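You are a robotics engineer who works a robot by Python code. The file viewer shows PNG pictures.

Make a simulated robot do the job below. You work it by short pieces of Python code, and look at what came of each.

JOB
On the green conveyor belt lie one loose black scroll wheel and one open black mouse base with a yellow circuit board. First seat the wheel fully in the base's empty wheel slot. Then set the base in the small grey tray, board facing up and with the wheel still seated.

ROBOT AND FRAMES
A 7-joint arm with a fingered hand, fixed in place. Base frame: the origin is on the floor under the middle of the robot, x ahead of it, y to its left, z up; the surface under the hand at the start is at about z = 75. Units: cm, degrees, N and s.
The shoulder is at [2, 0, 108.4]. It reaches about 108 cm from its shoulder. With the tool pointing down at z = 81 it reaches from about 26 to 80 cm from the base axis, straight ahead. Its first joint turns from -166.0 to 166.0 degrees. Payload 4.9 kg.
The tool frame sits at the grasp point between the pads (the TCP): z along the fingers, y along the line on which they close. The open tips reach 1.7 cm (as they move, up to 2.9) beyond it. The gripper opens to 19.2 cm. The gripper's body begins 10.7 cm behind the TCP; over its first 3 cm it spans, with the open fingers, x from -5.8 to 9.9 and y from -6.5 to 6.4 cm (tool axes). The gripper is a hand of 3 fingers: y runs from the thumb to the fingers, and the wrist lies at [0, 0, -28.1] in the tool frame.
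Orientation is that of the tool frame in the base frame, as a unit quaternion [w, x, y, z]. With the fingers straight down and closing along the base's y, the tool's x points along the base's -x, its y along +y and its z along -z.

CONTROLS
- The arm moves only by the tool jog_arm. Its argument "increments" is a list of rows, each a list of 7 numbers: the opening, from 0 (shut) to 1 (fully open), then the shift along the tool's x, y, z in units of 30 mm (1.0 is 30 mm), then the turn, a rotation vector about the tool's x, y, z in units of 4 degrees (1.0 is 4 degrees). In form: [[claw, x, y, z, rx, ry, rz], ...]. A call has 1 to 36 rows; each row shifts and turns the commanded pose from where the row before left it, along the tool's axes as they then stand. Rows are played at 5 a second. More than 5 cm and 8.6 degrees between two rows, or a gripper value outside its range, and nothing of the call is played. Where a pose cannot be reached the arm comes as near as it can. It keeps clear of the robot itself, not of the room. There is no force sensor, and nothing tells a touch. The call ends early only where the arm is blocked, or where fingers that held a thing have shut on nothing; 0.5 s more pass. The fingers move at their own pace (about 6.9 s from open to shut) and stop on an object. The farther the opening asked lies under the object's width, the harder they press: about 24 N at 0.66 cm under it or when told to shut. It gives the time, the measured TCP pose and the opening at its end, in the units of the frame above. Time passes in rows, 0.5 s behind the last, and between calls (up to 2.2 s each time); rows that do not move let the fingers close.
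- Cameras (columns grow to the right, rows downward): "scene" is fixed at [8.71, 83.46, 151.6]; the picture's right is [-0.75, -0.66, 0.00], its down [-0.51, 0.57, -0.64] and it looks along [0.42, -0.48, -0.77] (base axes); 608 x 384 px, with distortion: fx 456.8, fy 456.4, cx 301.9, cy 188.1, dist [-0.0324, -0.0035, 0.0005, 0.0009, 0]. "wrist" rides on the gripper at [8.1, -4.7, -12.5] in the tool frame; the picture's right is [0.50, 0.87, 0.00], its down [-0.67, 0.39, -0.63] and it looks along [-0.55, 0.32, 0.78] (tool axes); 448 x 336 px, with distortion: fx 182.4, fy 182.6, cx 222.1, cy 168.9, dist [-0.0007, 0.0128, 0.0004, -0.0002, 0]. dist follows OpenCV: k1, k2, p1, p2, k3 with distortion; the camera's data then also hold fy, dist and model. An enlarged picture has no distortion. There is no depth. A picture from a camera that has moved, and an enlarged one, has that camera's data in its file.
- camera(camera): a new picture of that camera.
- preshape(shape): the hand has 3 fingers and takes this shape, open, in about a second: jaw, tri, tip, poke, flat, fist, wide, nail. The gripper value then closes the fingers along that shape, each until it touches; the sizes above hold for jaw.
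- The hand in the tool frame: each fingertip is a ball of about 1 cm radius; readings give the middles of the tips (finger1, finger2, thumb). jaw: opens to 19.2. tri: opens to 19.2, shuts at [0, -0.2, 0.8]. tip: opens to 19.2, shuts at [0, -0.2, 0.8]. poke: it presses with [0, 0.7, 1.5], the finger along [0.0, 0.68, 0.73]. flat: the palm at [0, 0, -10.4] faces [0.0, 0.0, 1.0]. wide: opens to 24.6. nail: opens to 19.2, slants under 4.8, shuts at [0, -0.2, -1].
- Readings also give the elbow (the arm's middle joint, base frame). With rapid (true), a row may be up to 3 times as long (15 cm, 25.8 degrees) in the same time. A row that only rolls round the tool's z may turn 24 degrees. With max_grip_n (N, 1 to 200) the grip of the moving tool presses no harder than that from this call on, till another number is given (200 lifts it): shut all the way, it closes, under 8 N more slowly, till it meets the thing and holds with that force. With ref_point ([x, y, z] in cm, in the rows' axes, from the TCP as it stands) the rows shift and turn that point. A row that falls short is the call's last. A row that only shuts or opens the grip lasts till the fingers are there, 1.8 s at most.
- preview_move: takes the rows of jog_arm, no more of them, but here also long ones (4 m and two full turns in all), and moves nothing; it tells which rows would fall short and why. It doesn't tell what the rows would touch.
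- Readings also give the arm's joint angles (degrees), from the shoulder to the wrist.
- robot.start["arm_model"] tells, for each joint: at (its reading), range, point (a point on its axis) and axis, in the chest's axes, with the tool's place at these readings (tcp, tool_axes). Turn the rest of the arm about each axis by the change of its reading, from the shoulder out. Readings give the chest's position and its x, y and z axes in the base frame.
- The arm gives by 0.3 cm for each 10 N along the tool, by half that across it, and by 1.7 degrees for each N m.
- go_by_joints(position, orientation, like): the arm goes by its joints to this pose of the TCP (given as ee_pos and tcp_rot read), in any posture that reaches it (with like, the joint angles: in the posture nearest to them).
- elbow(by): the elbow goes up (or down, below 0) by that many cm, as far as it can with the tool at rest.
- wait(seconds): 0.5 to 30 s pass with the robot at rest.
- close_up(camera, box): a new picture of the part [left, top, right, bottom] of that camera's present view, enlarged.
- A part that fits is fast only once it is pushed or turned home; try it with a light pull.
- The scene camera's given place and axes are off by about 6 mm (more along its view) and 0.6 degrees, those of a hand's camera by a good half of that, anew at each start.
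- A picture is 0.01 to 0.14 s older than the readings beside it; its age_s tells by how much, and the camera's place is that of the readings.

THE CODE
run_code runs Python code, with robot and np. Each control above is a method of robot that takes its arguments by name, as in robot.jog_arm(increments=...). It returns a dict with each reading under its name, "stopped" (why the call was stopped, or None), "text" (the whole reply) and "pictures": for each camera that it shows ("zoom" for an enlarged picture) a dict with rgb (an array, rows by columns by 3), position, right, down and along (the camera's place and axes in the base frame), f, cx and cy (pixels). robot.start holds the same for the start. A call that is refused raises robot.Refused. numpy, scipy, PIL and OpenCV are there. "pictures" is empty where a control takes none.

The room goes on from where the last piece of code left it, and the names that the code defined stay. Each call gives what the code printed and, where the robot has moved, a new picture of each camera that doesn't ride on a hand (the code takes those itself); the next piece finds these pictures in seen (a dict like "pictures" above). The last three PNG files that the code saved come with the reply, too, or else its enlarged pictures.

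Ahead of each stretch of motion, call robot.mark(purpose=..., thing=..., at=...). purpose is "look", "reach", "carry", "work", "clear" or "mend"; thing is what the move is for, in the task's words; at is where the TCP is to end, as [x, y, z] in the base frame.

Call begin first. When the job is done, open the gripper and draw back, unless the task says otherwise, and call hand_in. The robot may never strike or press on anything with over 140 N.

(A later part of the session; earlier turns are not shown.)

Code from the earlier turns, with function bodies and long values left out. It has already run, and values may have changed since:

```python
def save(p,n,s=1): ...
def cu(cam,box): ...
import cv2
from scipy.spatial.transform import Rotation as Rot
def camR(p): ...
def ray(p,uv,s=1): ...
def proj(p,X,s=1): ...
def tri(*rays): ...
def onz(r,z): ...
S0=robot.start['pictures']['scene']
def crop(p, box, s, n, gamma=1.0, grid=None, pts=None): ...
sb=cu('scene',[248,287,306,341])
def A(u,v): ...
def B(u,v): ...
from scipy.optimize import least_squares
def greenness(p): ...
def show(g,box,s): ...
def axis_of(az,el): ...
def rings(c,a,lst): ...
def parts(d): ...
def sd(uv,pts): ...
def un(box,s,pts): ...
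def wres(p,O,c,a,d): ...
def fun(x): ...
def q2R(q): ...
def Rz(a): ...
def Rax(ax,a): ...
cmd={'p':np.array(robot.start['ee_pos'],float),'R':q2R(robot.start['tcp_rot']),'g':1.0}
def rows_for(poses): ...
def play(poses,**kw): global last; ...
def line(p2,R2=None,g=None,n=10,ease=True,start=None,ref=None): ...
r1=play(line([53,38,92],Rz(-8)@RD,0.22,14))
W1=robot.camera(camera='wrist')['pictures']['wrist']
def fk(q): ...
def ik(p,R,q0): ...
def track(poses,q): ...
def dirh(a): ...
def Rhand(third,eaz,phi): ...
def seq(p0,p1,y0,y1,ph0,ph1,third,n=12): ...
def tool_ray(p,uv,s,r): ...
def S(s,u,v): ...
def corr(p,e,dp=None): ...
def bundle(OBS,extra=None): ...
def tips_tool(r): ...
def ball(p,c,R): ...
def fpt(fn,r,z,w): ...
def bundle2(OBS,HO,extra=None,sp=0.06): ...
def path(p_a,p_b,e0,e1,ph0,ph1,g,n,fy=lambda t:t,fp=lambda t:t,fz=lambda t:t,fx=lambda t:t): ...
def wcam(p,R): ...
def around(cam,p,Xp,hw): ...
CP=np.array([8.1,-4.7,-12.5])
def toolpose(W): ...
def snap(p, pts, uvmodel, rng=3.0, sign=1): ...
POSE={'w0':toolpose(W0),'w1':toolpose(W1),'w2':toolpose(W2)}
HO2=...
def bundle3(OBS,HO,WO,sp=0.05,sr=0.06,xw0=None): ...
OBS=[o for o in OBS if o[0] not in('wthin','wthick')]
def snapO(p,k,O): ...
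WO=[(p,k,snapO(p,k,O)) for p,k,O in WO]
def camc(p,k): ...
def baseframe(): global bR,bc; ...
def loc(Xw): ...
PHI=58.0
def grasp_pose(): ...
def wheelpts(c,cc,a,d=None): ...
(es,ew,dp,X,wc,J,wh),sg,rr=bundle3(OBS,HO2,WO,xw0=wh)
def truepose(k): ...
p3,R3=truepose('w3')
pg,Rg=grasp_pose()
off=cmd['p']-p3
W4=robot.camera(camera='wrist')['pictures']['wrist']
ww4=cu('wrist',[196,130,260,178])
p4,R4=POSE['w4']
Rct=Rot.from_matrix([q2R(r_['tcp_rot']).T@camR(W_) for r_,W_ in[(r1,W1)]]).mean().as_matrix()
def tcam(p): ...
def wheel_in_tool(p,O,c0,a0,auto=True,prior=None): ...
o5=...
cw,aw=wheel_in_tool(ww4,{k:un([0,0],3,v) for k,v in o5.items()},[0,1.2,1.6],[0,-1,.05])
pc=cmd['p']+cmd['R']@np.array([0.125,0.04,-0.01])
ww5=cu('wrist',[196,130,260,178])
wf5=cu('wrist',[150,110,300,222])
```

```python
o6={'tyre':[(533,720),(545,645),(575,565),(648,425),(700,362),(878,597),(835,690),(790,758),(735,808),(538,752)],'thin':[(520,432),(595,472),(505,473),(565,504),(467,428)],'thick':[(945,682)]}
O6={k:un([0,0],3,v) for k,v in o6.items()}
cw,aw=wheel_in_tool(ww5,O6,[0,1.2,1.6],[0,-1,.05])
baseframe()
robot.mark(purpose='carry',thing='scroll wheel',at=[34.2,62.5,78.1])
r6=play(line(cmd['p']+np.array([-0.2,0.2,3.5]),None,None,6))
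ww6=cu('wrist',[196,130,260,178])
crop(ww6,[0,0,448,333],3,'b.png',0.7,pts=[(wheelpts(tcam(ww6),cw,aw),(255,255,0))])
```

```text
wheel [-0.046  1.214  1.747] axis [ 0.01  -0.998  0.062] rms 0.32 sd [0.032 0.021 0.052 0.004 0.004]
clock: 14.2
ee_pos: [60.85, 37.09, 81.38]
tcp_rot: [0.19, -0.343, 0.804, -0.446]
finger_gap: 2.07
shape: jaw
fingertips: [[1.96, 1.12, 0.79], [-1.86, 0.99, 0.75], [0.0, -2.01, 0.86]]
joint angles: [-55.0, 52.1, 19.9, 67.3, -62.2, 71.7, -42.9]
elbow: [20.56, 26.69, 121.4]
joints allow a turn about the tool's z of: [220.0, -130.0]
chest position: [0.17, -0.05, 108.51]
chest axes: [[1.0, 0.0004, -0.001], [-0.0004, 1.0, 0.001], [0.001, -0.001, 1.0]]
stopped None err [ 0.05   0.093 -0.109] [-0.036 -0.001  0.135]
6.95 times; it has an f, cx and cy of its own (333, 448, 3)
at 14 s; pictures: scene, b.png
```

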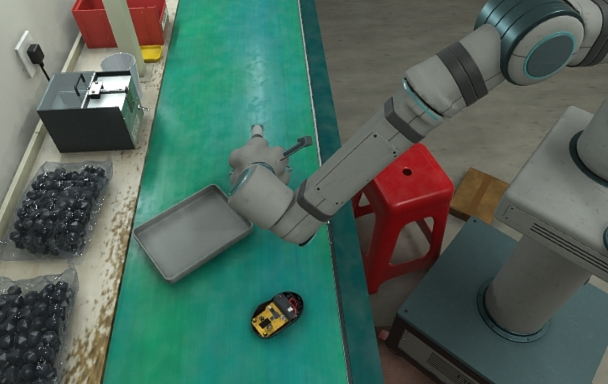

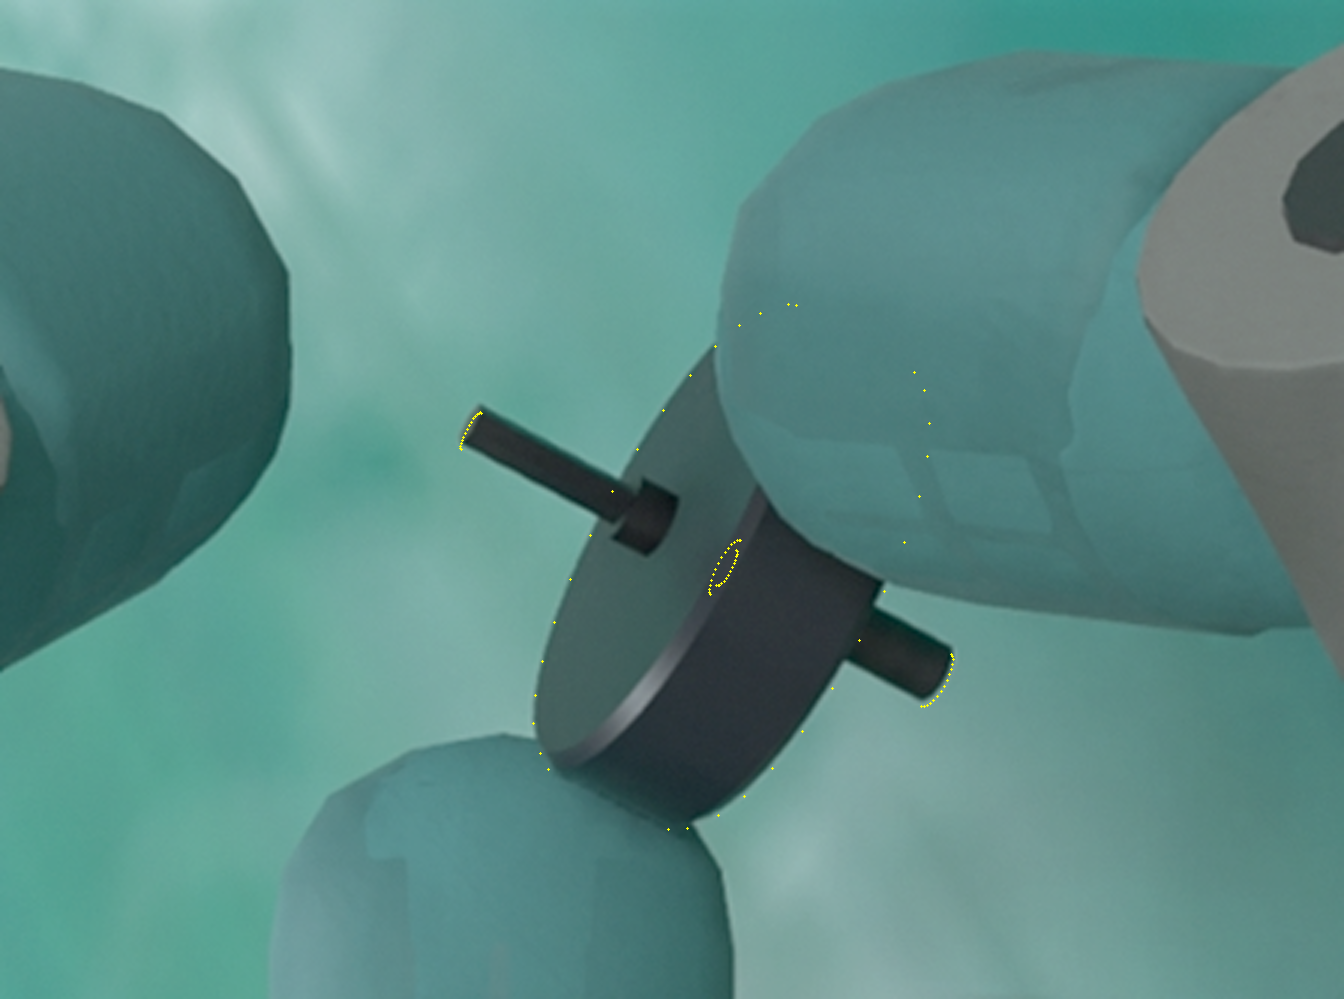

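```python
cw,aw=wheel_in_tool(ww6,{k:np.array(v)+[0,-2] for k,v in O6.items()},cw,aw)
Rm=Rhand('th',104,8);pm=np.array([50,47.5,85.5])
print(proj(wcam(pm,Rm),X['enc']),loc(wcam(pm,Rm)['position']))
PB=path(cmd['p'],pm,wh[3]+180,104,PHI,8,cmd['g'],11,fy=lambda t:t**1.4,fz=lambda t:1-(1-t)**2,fx=lambda t:t**1.3)
print(np.linalg.norm(np.array(rows_for(PB))[:,4:],axis=1).max()*4)
u,v=proj(wcam(pm,Rm),X['enc'])[0]
assert u<430 and v<125
r7=play(PB)
W7=robot.camera(camera='wrist')['pictures']['wrist'];save(W7,'a.png',2)
ww7=cu('wrist',[196,130,260,178])
crop(ww7,[0,0,448,333],3,'b.png',0.7,pts=[(wheelpts(tcam(ww7),cw,aw),(255,255,0))])
wb7=around('wrist',corr(W7,ew),bc,28);crop(wb7,[0,0,448,333],3,'c.png',0.6)
```

```text
wheel [-0.08   1.244  1.851] axis [ 0.013 -0.998  0.061] rms 0.32 sd [0.031 0.021 0.049 0.004 0.004]
[[437.112 123.996]] [-18.053 -10.621  22.797]
6.057237591730287
Traceback (most recent call last):
  File "code23", line 7, in <module>
    assert u<430 and v<125
           ^^^^^^^^^^^^^^^
AssertionError
at 14 s; pictures: none, as the robot has not moved
```

```python
def shift(pa,pb,box,m=12):
    g=lambda p:cv2.GaussianBlur(cv2.cvtColor(np.asarray(p['rgb']).astype(np.uint8),cv2.COLOR_RGB2GRAY).astype(np.float32),(0,0),0.8)
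    l,t,r,b=box;res=cv2.matchTemplate(g(pb)[t-m:b+m,l-m:r+m],g(pa)[t:b,l:r],cv2.TM_CCOEFF_NORMED)
    y,x=np.unravel_index(res[1:-1,1:-1].argmax(),(2*m-1,2*m-1));y+=1;x+=1
    q=lambda a,b,c:0.5*(a-c)/(a-2*b+c)
    return np.array([x-m+q(*res[y,x-1:x+2]),y-m+q(*res[y-1:y+2,x]),res[y,x]])
ww6b=cu('wrist',[196,130,260,178])
BX={'thin':[148,130,175,158],'collar':[208,156,232,190],'f2':[115,238,165,265],'f1':[240,25,300,80]}
for k,b in BX.items(): print(k,shift(ww5,ww6,b),shift(ww6,ww6b,b))
pri=lambda x:[(x[0]-0.03)/0.005]
wheel_in_tool(ww5,O6,cw,aw,prior=pri);cw,aw=wheel_in_tool(ww6,{k:np.array(v)+[0,-2] for k,v in O6.items()},cw,aw,prior=pri)
for e_,ph,pm in[(104,8,[50,47.5,85.5]),(112,4,[49,47.5,87]),(115,3,[49,48,88]),(110,5,[48,48,87])]:
    c=wcam(np.array(pm),Rhand('th',e_,ph));print(proj(c,X['enc']),loc(c['position']))
```

```text
6.95 times; it has an f, cx and cy of its own (333, 448, 3)
thin [ 0.314 -2.244  0.996] [-0.683 -0.023  0.998]
collar [ 0.189 -2.098  0.994] [-0.149 -0.3    0.994]
f2 [ 2.887 -5.026  0.984] [ 0.841 -0.077  0.999]
f1 [-2.978  3.29   0.819] [-1.265 -1.434  0.995]
wheel [0.03  1.165 1.626] axis [ 0.004 -0.998  0.067] rms 0.47 sd [0.003 0.003 0.008 0.003 0.003]
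wheel [0.029 1.171 1.677] axis [ 0.004 -0.998  0.067] rms 0.58 sd [0.003 0.004 0.009 0.003 0.003]
[[437.112 123.996]] [-18.053 -10.621  22.797]
[[386.662 140.095]] [-19.806 -10.978  24.069]
[[373.051 139.249]] [-19.746 -11.416  25.002]
[[382.974 138.364]] [-19.109  -9.543  24.132]
at 14 s; pictures: 052_zoom.png
```

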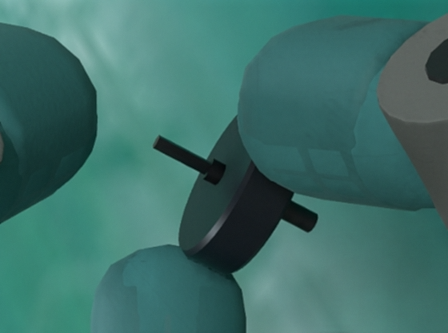

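```python
PB=path(cmd['p'],[48,48,87],wh[3]+180,110,PHI,5,cmd['g'],11,fy=lambda t:t**1.4,fz=lambda t:1-(1-t)**2,fx=lambda t:t**1.3)
r7=play(PB)
W7=robot.camera(camera='wrist')['pictures']['wrist'];save(W7,'a.png',2)
ww7=cu('wrist',[196,130,260,178])
for k,b in BX.items(): print(k,shift(ww6,ww7,b))
crop(ww7,[0,0,448,333],3,'b.png',0.7,pts=[(wheelpts(tcam(ww7),cw,aw),(255,255,0))])
wb7=around('wrist',corr(W7,ew),bc,28);crop(wb7,[0,0,448,333],3,'c.png',0.6)
```

```text
clock: 17.0
ee_pos: [48.02, 48.04, 86.86]
tcp_rot: [0.007, -0.175, 0.984, -0.044]
finger_gap: 2.2
shape: jaw
fingertips: [[1.75, 1.15, 0.85], [-1.77, 1.08, 0.68], [0.0, -2.01, 0.86]]
joint angles: [-54.1, 39.5, 12.2, 66.6, -4.7, 64.8, -53.8]
elbow: [18.63, 22.71, 130.41]
joints allow a turn about the tool's z of: [220.0, -110.0]
chest position: [0.17, -0.05, 108.51]
chest axes: [[1.0, 0.0004, -0.001], [-0.0004, 1.0, 0.001], [0.001, -0.001, 1.0]]
stopped None err [ 0.02  0.04 -0.14] [-0.13   0.052  0.165]
6.95 times; it has an f, cx and cy of its own (333, 448, 3)
thin [-1.744  5.619  0.988]
collar [-1.129  4.64   0.88 ]
f2 [1.281 4.002 0.986]
f1 [ 2.236 -0.124  0.639]
7.94 times; it has an f, cx and cy of its own (333, 448, 3)
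at 17 s; pictures: scene, a.png, b.png, c.png
```

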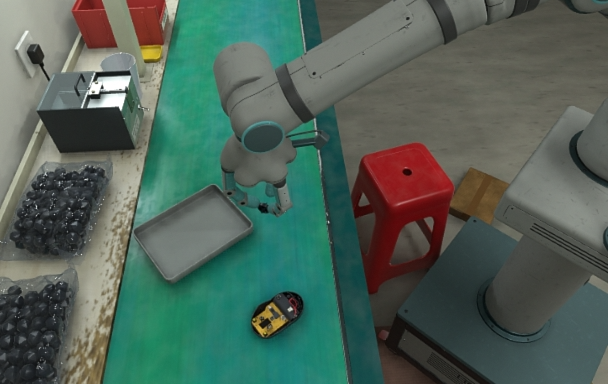

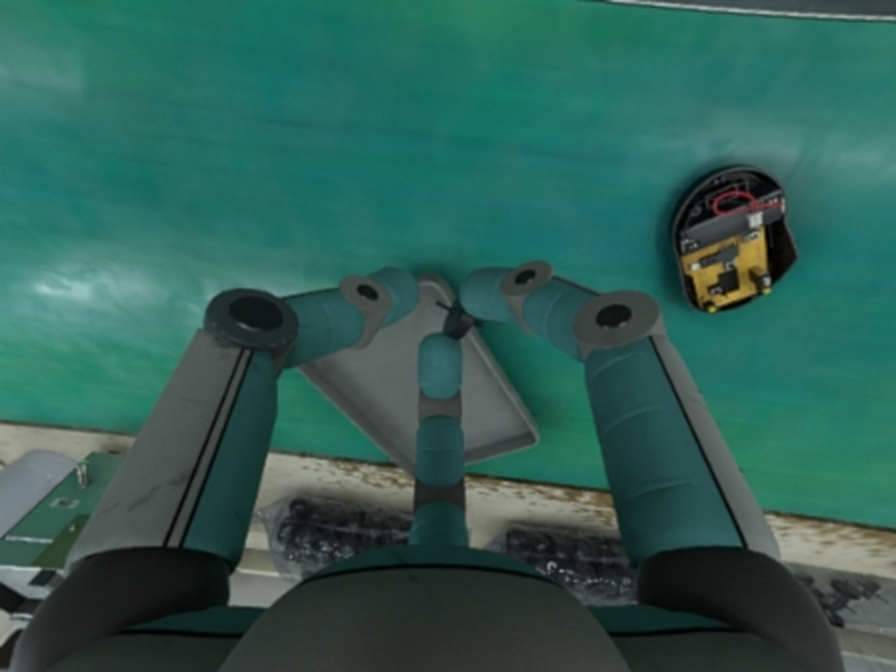

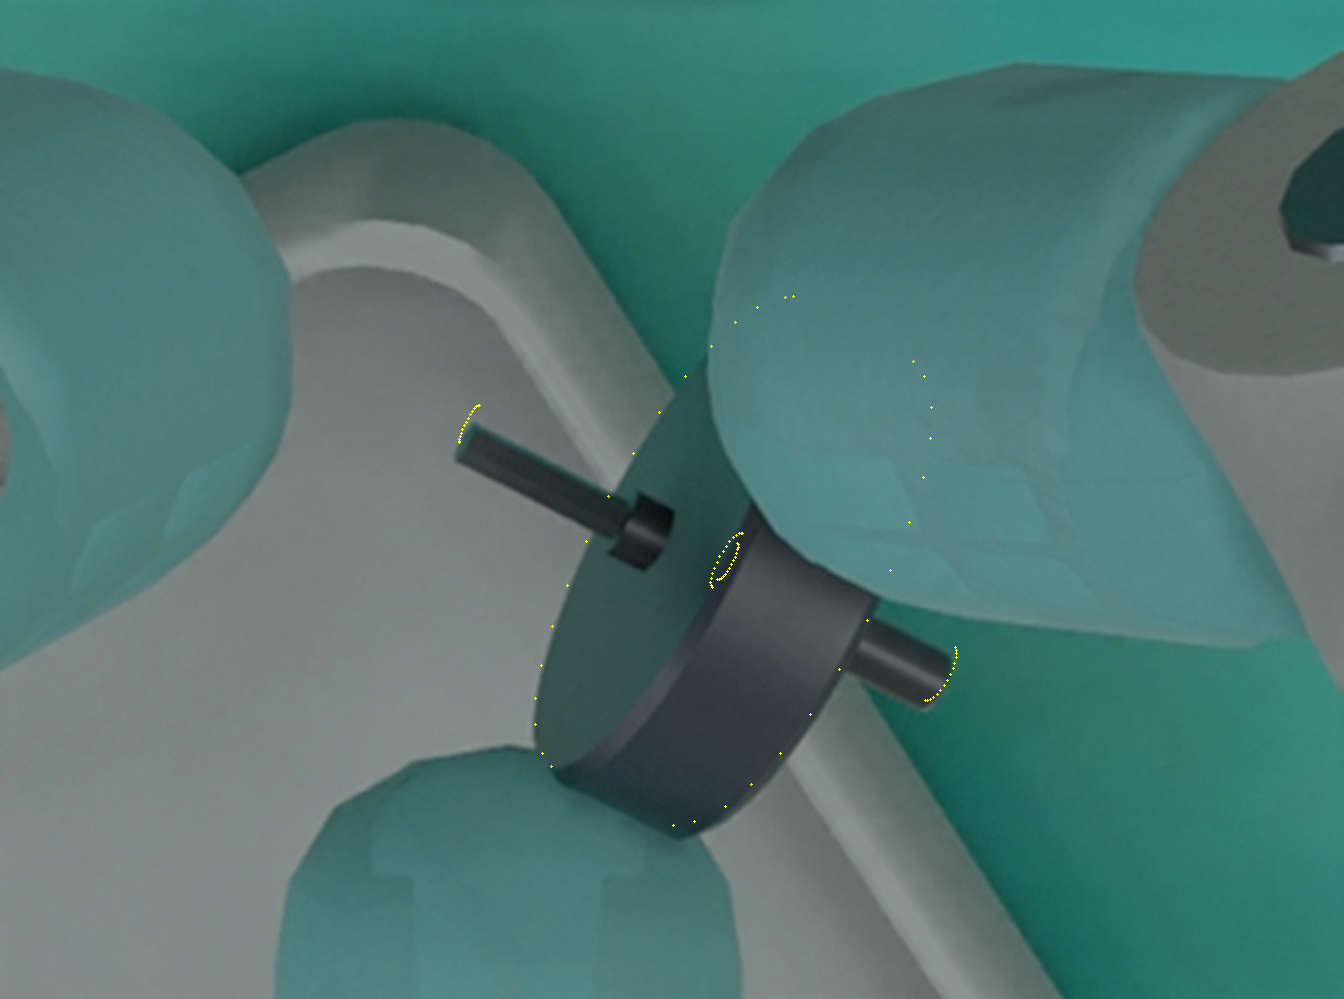

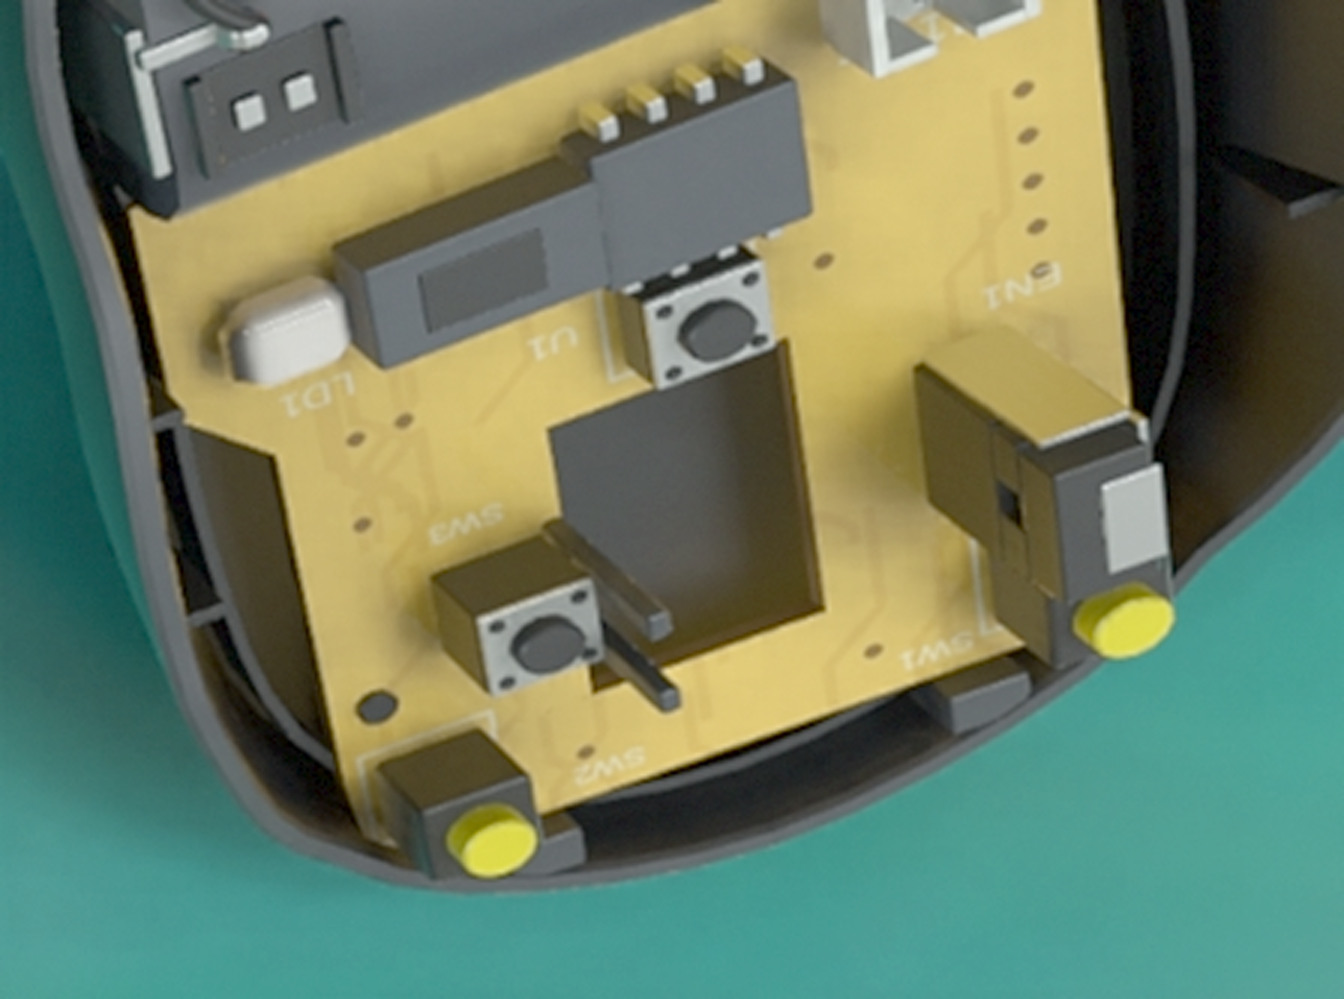

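```python
POSE['w7']=toolpose(W7);dp['w7']=np.zeros(6)
we7=around('wrist',corr(W7,ew),bc+bR@[0,1.3,0.7],12)
wk7=around('wrist',corr(W7,ew),bc+bR@[0,-0.7,0.6],12)
sw7=around('scene',corr(S0,es),POSE['w7'][0]+POSE['w7'][1]@cw,22)
wf7=cu('wrist',[150,110,300,222]);wB7=cu('wrist',[318,78,420,160]);sf7=cu('scene',[212,175,300,225])
crop(we7,[0,0,448,333],3,'a.png',0.55);crop(wk7,[0,0,448,333],3,'b.png',0.5);crop(sw7,[150,60,460,320],4,'c.png',0.6)
```

```text
15.82 times; it has an f, cx and cy of its own (333, 448, 3)
15.82 times; it has an f, cx and cy of its own (333, 448, 3)
13.81 times; it has an f, cx and cy of its own (384, 608, 3)
2.98 times; it has an f, cx and cy of its own (333, 448, 3)
4.07 times; it has an f, cx and cy of its own (333, 448, 3)
6.90 times; it has an f, cx and cy of its own (384, 608, 3)
at 17 s; pictures: a.png, b.png, c.png
```

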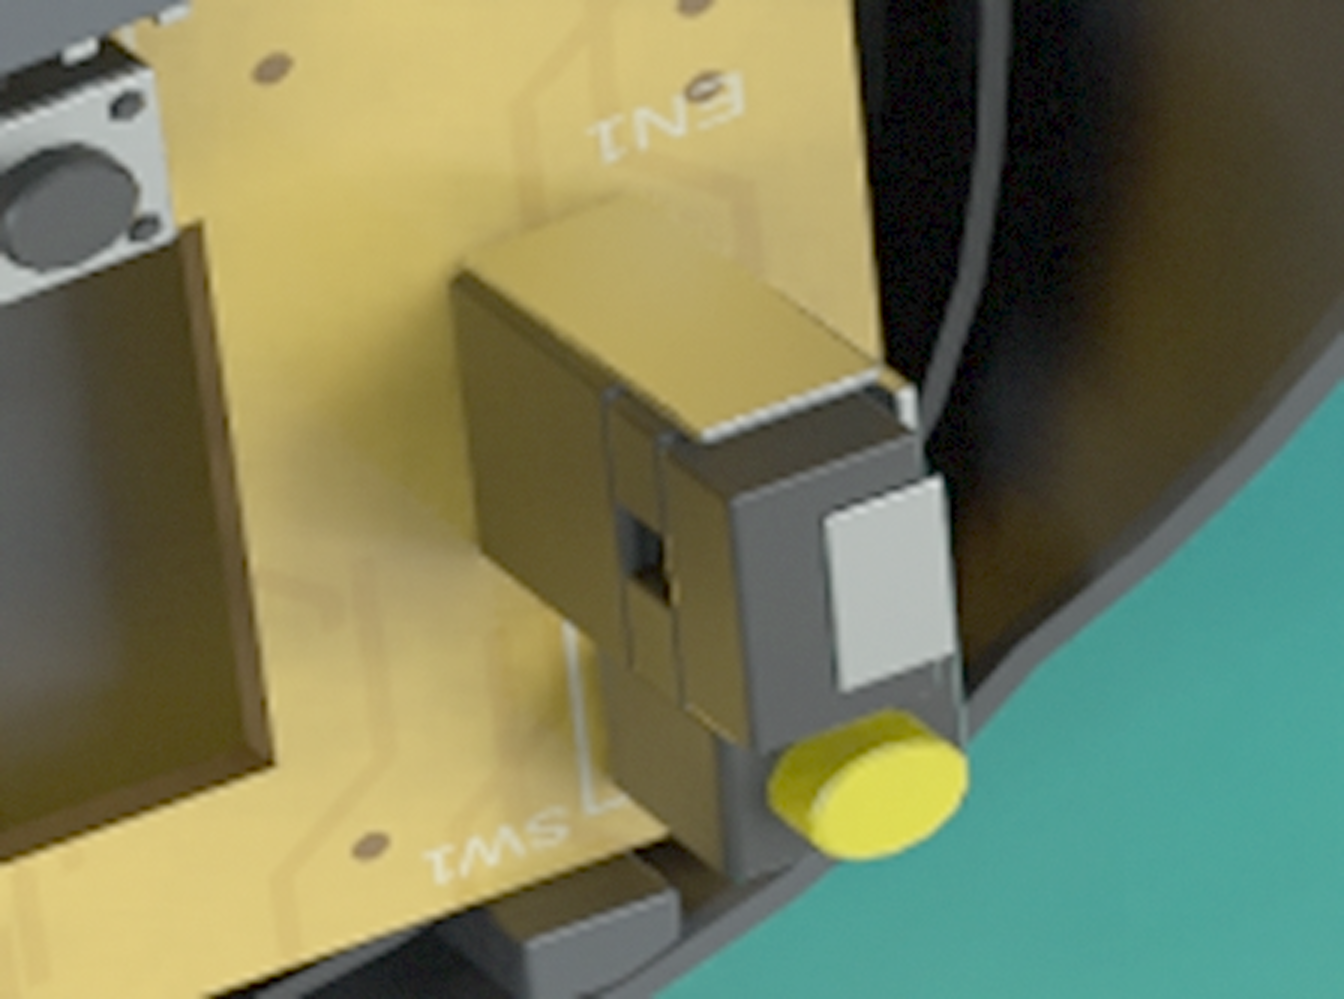

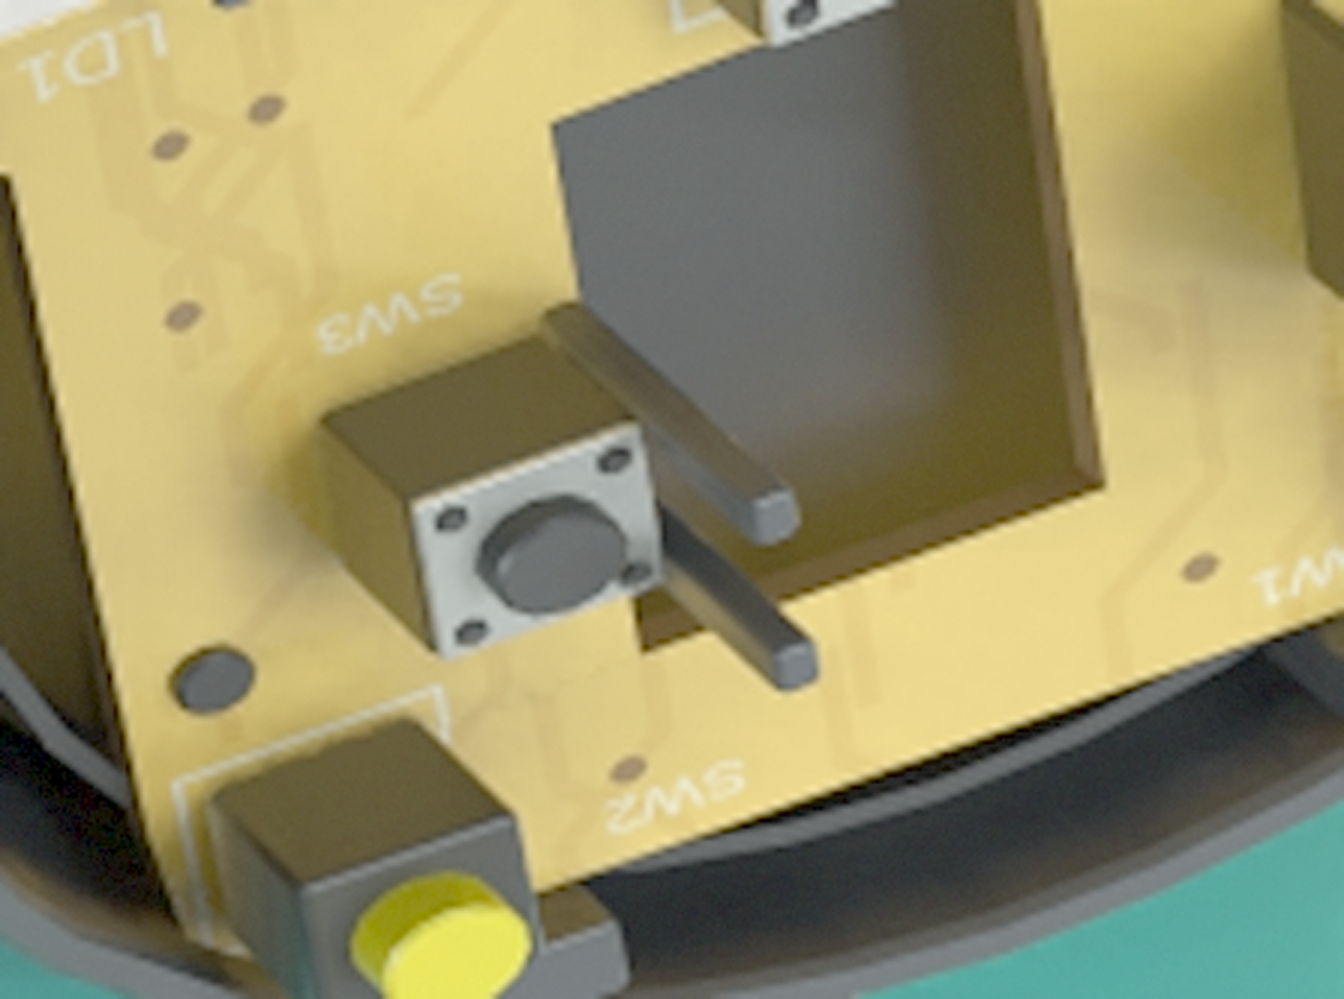

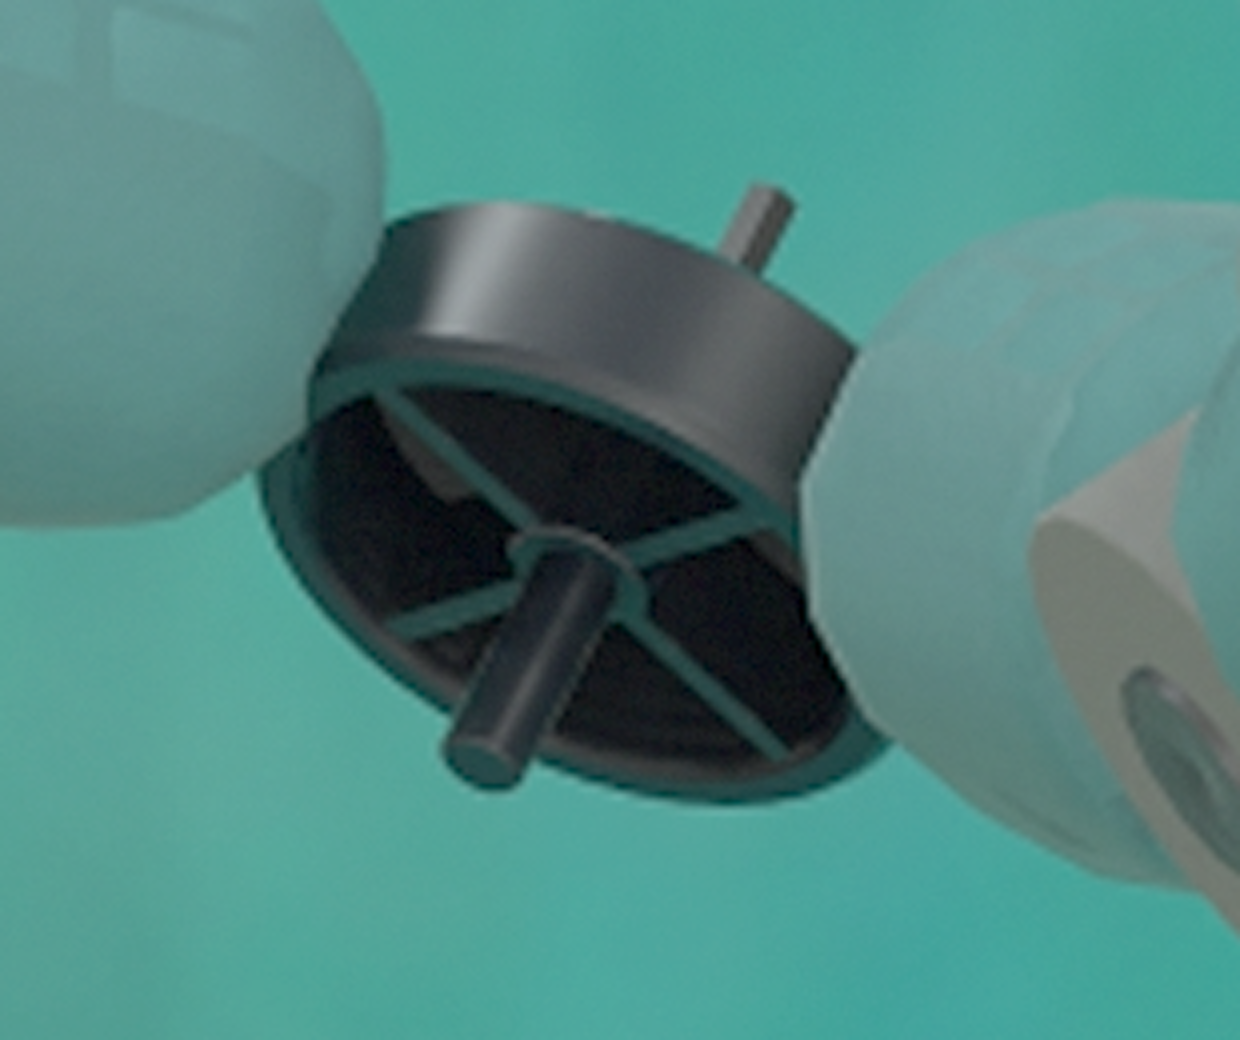

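```python
se=around('scene',corr(S0,es),bc+bR@[0,0.3,0.6],17)
crop(se,[100,0,520,384],3,'a.png',0.55)
OBS7=[]
for k,uv in {'slotRR':(547,428),'slotFL':(828,609),'slotRL':(790,337),'slotFR':(592,695),'sw2':(498,847),'sw1':(1132,627),'btnmid':(553,648),'dpi':(721,333),'hole':(377,706),'via3':(362,525),'via4':(355,439),'via5':(404,420),'via1':(823,261),'via2':(873,651),'via6':(1022,89),'via7':(1032,181),'sens':(484,281),'b1':(250,110),'b2':(301,90),'chipFL':(812,213),'forkR':(659,625),'forkF':(670,699)}.items(): OBS7.append((k,wb7,'w7',S(3,*uv),0.7))
OBS7.append(('forkF',sb,'s',A(276,676),0.7))
(es,ew,dp,X,wc,J,wh),sg,rr=bundle3(OBS+OBS7,HO2,WO,xw0=wh)
baseframe();print(bc,np.degrees(np.arctan2(bR[1,0],bR[0,0])),es,ew,wh,dp)
for k in X: print(k,loc(X[k]))
def onplane(c,uv,i,val):
    o,d=ray(c,uv);o=loc(o);d=d@bR;return o+d*(val-o[i])/d[i]
c=camc(we7,'w7')
for uv in[(450,281),(480,550)]: print('foot',onplane(c,S(3,*uv),2,0))
lf=np.mean([onplane(c,S(3,*uv),2,0)[1] for uv in[(450,281),(480,550)]])
for uv in[(616,503),(664,540),(670,606),(623,570),(733,500),(750,752)]: print(uv,onplane(c,S(3,*uv),1,lf))
c=camc(wk7,'w7')
for uv in[(750,502),(793,486),(800,528),(757,545),(776,655),(814,640),(819,678),(781,692)]: print('fork',onplane(c,S(3,*uv),2,loc(X['forkR'])[2]))
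```

```text
15.20 times; it has an f, cx and cy of its own (384, 608, 3)
rms 0.4257496532112175 max 1.825278017326794
[35.321 62.422 75.685] 80.38608107586141 [ 0.103 -0.176 -0.168  0.355  0.434  0.453] [ 0.184 -0.133  0.083 -0.063  0.109 -0.174] [ 61.641  36.459  75.999 -43.969  55.509   1.185   0.682   1.148   0.14    1.342   0.093] {'w0': array([-0.012,  0.041,  0.03 ,  0.108,  0.056, -0.046]), 'w1': array([-0.001, -0.041, -0.053, -0.06 , -0.029,  0.014]), 'w2': array([ 0.016,  0.012,  0.02 ,  0.002, -0.023,  0.001]), 'w3': array([-0.005,  0.013,  0.023,  0.003,  0.009,  0.003]), 'w4': array([-0.,  0.,  0., -0.,  0.,  0.]), 'w7': array([ 0.003, -0.023, -0.027, -0.023, -0.006,  0.043])}
b1 [-4.434 -2.07   1.074]
b2 [-4.432 -1.829  1.074]
b3 [-5.234  2.3    1.083]
boss [-6.272 -1.274  0.399]
btnmid [-0.003 -1.006  0.661]
chipFL [-1.967  0.641  0.332]
dpi [-1.493  0.118  0.412]
enc [0.007 1.494 1.303]
forkF [ 0.255 -0.656  1.116]
forkR [-0.282 -0.654  1.126]
hole [ 0.493 -1.696  0.023]
hole2 [-3.035  1.881  0.02 ]
post1 [-7.515 -0.056  0.412]
post2 [-7.513  0.292  0.41 ]
sens [-2.393 -0.928  0.4  ]
slotFL [0.968 0.604 0.003]
slotFR [ 0.988 -0.604 -0.004]
slotRL [-0.978  0.602  0.001]
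slotRR [-0.978 -0.602  0.   ]
sw1 [1.182 1.694 0.773]
sw2 [ 1.178 -1.489  0.77 ]
tA [ -9.865 -31.715   1.376]
tB [-10.021 -17.771   1.414]
tC [  8.949 -17.5     1.419]
tD [  9.231 -31.664   1.253]
via1 [-1.391  0.808 -0.005]
via2 [ 1.397  0.807 -0.014]
via3 [-0.8   -1.584  0.001]
via4 [-1.388 -1.531 -0.009]
via5 [-1.392 -1.282 -0.002]
via6 [-1.986  1.805 -0.016]
via7 [-1.387  1.805 -0.009]
foot [-0.475  1.155  0.   ]
foot [0.478 1.15  0.   ]
(616, 503) [-0.115  1.153  0.728]
(664, 540) [-0.115  1.153  0.947]
(670, 606) [0.118 1.153 0.942]
(623, 570) [0.12  1.153 0.727]
(733, 500) [-0.459  1.153  1.301]
(750, 752) [0.436 1.153 1.26 ]
fork [-0.355 -0.712  1.126]
fork [-0.357 -0.606  1.126]
fork [-0.206 -0.605  1.126]
fork [-0.201 -0.712  1.126]
fork [ 0.2   -0.709  1.126]
fork [ 0.195 -0.614  1.126]
fork [ 0.333 -0.616  1.126]
fork [ 0.335 -0.711  1.126]
at 17 s; pictures: a.png
```

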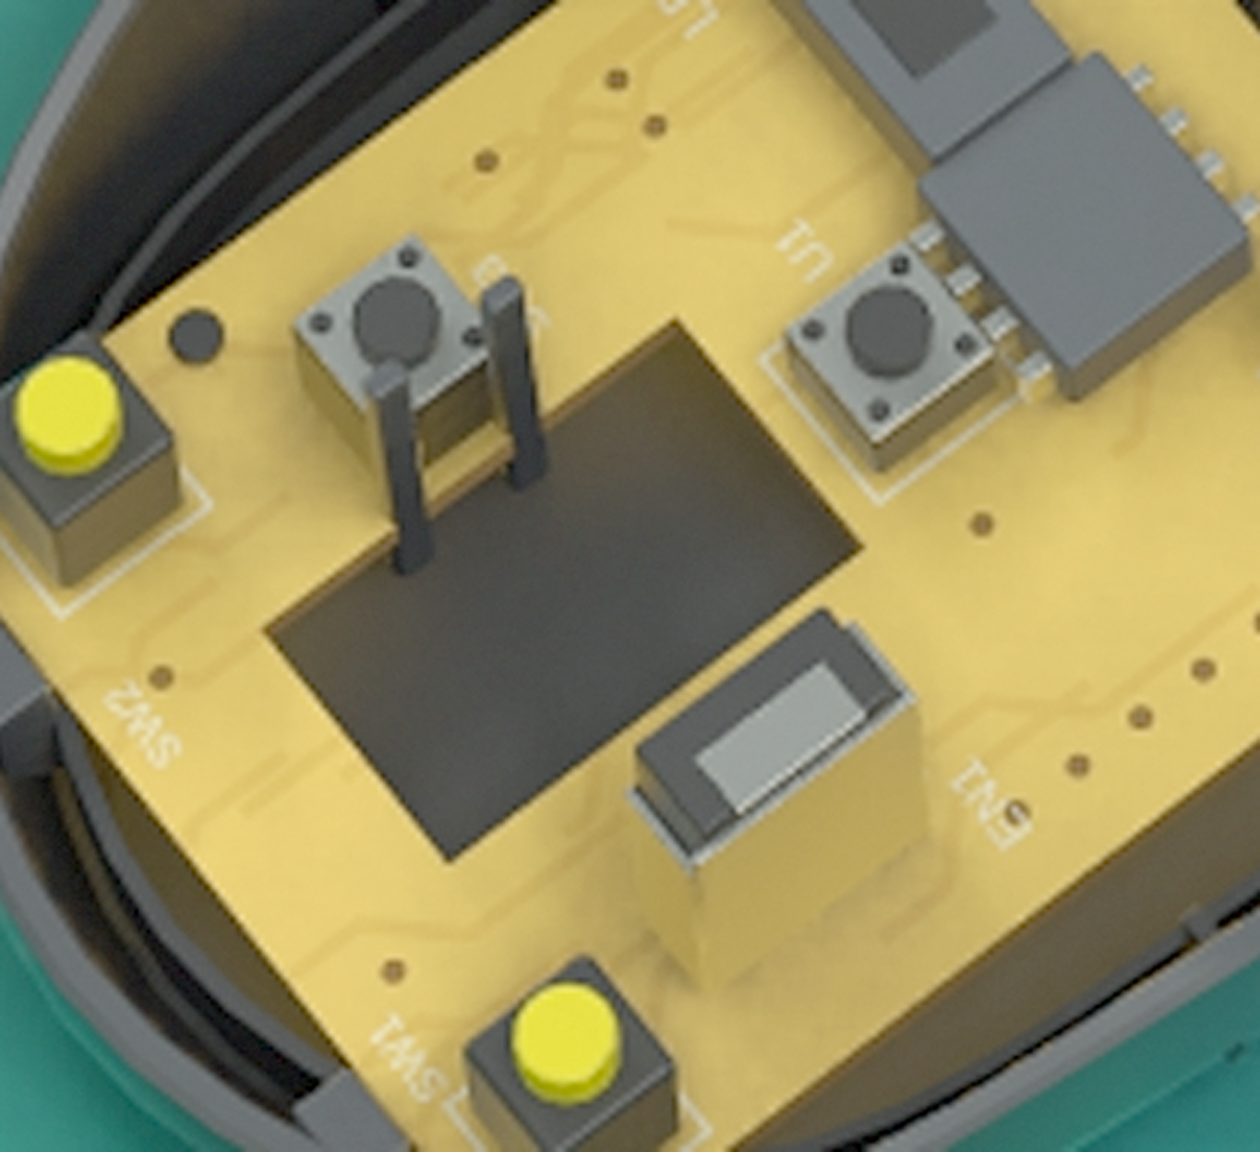

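```python
o7={'tyre':[(533,725),(545,648),(577,565),(642,436),(668,398),(865,622),(828,700),(785,765),(735,814),(538,755)],'thin':[(520,447),(585,479),(495,481),(560,514),(462,440)],'thick':[(943,688),(915,639),(890,691)]}
O7={k:un([0,0],3,v) for k,v in o7.items()}
cw,aw=wheel_in_tool(ww7,O7,cw,aw)
s7={'tyre':[(420,210),(500,201),(600,213),(690,240),(800,300),(840,332),(262,500),(295,575),(360,648),(420,695),(570,770),(650,793),(740,803),(820,788),(870,760)],'thin':[(735,215),(782,237),(776,187)],'thick':[(444,750),(462,782),(500,791),(524,775)]}
S7={k:un([150,60],4,v) for k,v in s7.items()}
p7,R7=truepose('w7');cs7=camc(sw7,'s');ct7=tcam(ww7)
def av(x): return np.array([x[3],-np.sqrt(1-x[3]**2-x[4]**2),x[4]])
x=np.r_[cw,aw[0],aw[2],0,0,0]
for it in range(2):
    r=least_squares(lambda x:np.r_[wres(ct7,O7,x[:3],av(x),wh[5:])/.4,wres(cs7,S7,p7+x[5:]+R7@x[:3],R7@av(x),wh[5:])/.6,x[5:]/0.06],x,loss='soft_l1');x=r.x
    if it==0:
        O7={n:snap(ww7,O7[n],proj(ct7,rings(x[:3],av(x),parts(wh[5:])[n])),2,0) for n in O7};S7={n:snap(sw7,S7[n],proj(cs7,rings(p7+x[5:]+R7@x[:3],R7@av(x),parts(wh[5:])[n])),2.5,1) for n in S7}
print(x,av(x),np.sqrt(np.diag(np.linalg.inv(r.jac.T@r.jac))));print(r.fun)
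cw,aw=x[:3],av(x)
c=camc(se,'s')
print('fork foot',onplane(c,A(403,576),1,-0.605),onplane(c,A(520,491),1,-0.605),'enc top',onplane(c,A(637,746),2,1.29),onplane(c,A(823,607),2,1.29))
print(loc(tri(ray(c,A(823,607)),ray(camc(we7,'w7'),S(3,733,500)))[0]),loc(tri(ray(c,A(637,746)),ray(camc(we7,'w7'),S(3,752,756)))[0]))
```

```text
wheel [-0.059  1.207  1.695] axis [-0.011 -0.998  0.056] rms 0.67 sd [0.029 0.019 0.047 0.003 0.004]
[-0.     1.167  1.596 -0.015  0.065  0.02   0.023  0.058] [-0.015 -0.998  0.065] [0.033 0.021 0.055 0.003 0.003 0.038 0.049 0.07 ]
[ 0.469  0.555  0.666  0.426  0.388 -4.798  2.386  2.173  1.282 -1.108  0.344 -0.56  -0.388 -0.02  -1.636 -3.769 -1.    -1.435  1.178  1.119 -0.783
  0.859  0.953  0.469 -0.23   0.944  0.97   1.043  1.288  1.69   1.7    0.315  0.102 -0.522 -0.565  0.58   0.262 -1.272 -1.712  0.767  0.341  0.376
  0.96 ]
fork foot [ 0.344 -0.605 -0.467] [-0.213 -0.605 -0.49 ] enc top [0.425 1.186 1.29 ] [-0.439  1.193  1.29 ]
[-0.438  1.176  1.267] [0.431 1.164 1.27 ]
at 17 s; pictures: none, as the robot has not moved
```

```python
def place_pose(cl,tilt=0,yaw=0):
    xt=np.array([1.,0,0]);xt-=aw*(xt@aw);xt/=np.linalg.norm(xt)
    Tt=np.array([xt,aw,np.cross(xt,aw)]).T
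    R=bR@Rz(yaw)@Rax([1,0,0],tilt)@Tt.T
    return bc+bR@np.array(cl)-R@cw,R
ph,Rp=place_pose([0,-0.22,2.5]);print(ph,Rp)
N=22;PC=[]
rv=Rot.from_matrix(Rp@cmd['R'].T).as_rotvec();print(np.degrees(rv))
for t in np.linspace(0,1,N+1)[1:]:
    u=min(1,t/0.88);s=0.45*u+0.55*(3*u*u-2*u**3);sz=0.6*(3*t*t-2*t**3)**1.6+0.4*t**2
    k=np.array([s,s,sz]);PC.append((cmd['p']*(1-k)+ph*k,Rot.from_rotvec(rv*s).as_matrix()@cmd['R'],cmd['g']))
print(np.array([loc(p+R@cw) for p,R,g in PC])[-9:]);print(np.linalg.norm(np.array(rows_for(PC))[:,4:],axis=1).max()*4)
pv=robot.preview_move(increments=rows_for(PC))['text'];print(pv);assert 'every row' in pv
robot.mark(purpose='carry',thing='scroll wheel',at=[float(v) for v in place_pose([0,-0.22,0.84])[0]])
r8=play(PC)
def look():
    L={'W':robot.camera(camera='wrist')['pictures']['wrist'],'w':cu('wrist',[196,130,260,178]),'wf':cu('wrist',[180,112,276,184])}
    L['s']=around('scene',corr(S0,es),bc+bR@[0,0.2,1.2],22);return L
L8=look()
for k,b in BX.items(): print(k,shift(ww7,L8['w'],b))
crop(L8['wf'],[0,0,448,333],3,'a.png',0.6);crop(L8['w'],[0,0,448,333],3,'b.png',0.6);crop(L8['s'],[100,0,520,384],3,'c.png',0.55)
```

```text
[34.496 62.579 79.853] [[ 0.182  0.981 -0.064]
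 [ 0.983 -0.181  0.012]
 [-0.    -0.065 -0.998]]
[   1.173   -0.992 -120.47 ]
[[-2.279 -3.692  6.064]
 [-1.72  -2.87   5.547]
 [-1.214 -2.109  5.027]
 [-0.769 -1.426  4.516]
 [-0.391 -0.837  4.027]
 [-0.089 -0.361  3.569]
 [ 0.    -0.22   3.155]
 [ 0.    -0.22   2.795]
 [ 0.    -0.22   2.5  ]]
7.928117796626147
every row is in reach
fingertips at the last pose, as now bent (base frame): [[35.8, 64.2, 78.7], [35.2, 60.7, 78.8], [32.4, 63.0, 78.9]]
clock: 22.7
ee_pos: [34.51, 62.57, 79.64]
tcp_rot: [-0.024, 0.768, 0.64, -0.019]
finger_gap: 2.14
shape: jaw
fingertips: [[1.79, 1.05, 0.81], [-1.78, 1.03, 0.72], [0.0, -2.01, 0.86]]
joint angles: [-66.8, 51.4, 11.5, 55.5, 3.8, 62.3, 75.5]
elbow: [14.53, 29.7, 124.57]
joints allow a turn about the tool's z of: [90.0, -240.0]
chest position: [0.16, -0.05, 108.51]
chest axes: [[1.0, 0.0004, -0.001], [-0.0004, 1.0, 0.0009], [0.001, -0.0009, 1.0]]
stopped None err [ 0.014 -0.009 -0.213] [ 0.046 -0.237  0.084]
6.95 times; it has an f, cx and cy of its own (333, 448, 3)
4.63 times; it has an f, cx and cy of its own (333, 448, 3)
13.53 times; it has an f, cx and cy of its own (384, 608, 3)
thin [-4.455 -0.147  0.933]
collar [-4.925 -0.063  0.87 ]
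f2 [ 5.051 -2.633  0.455]
f1 [22.233 -7.571  0.706]
at 23 s; pictures: scene, a.png, b.png, c.png
```

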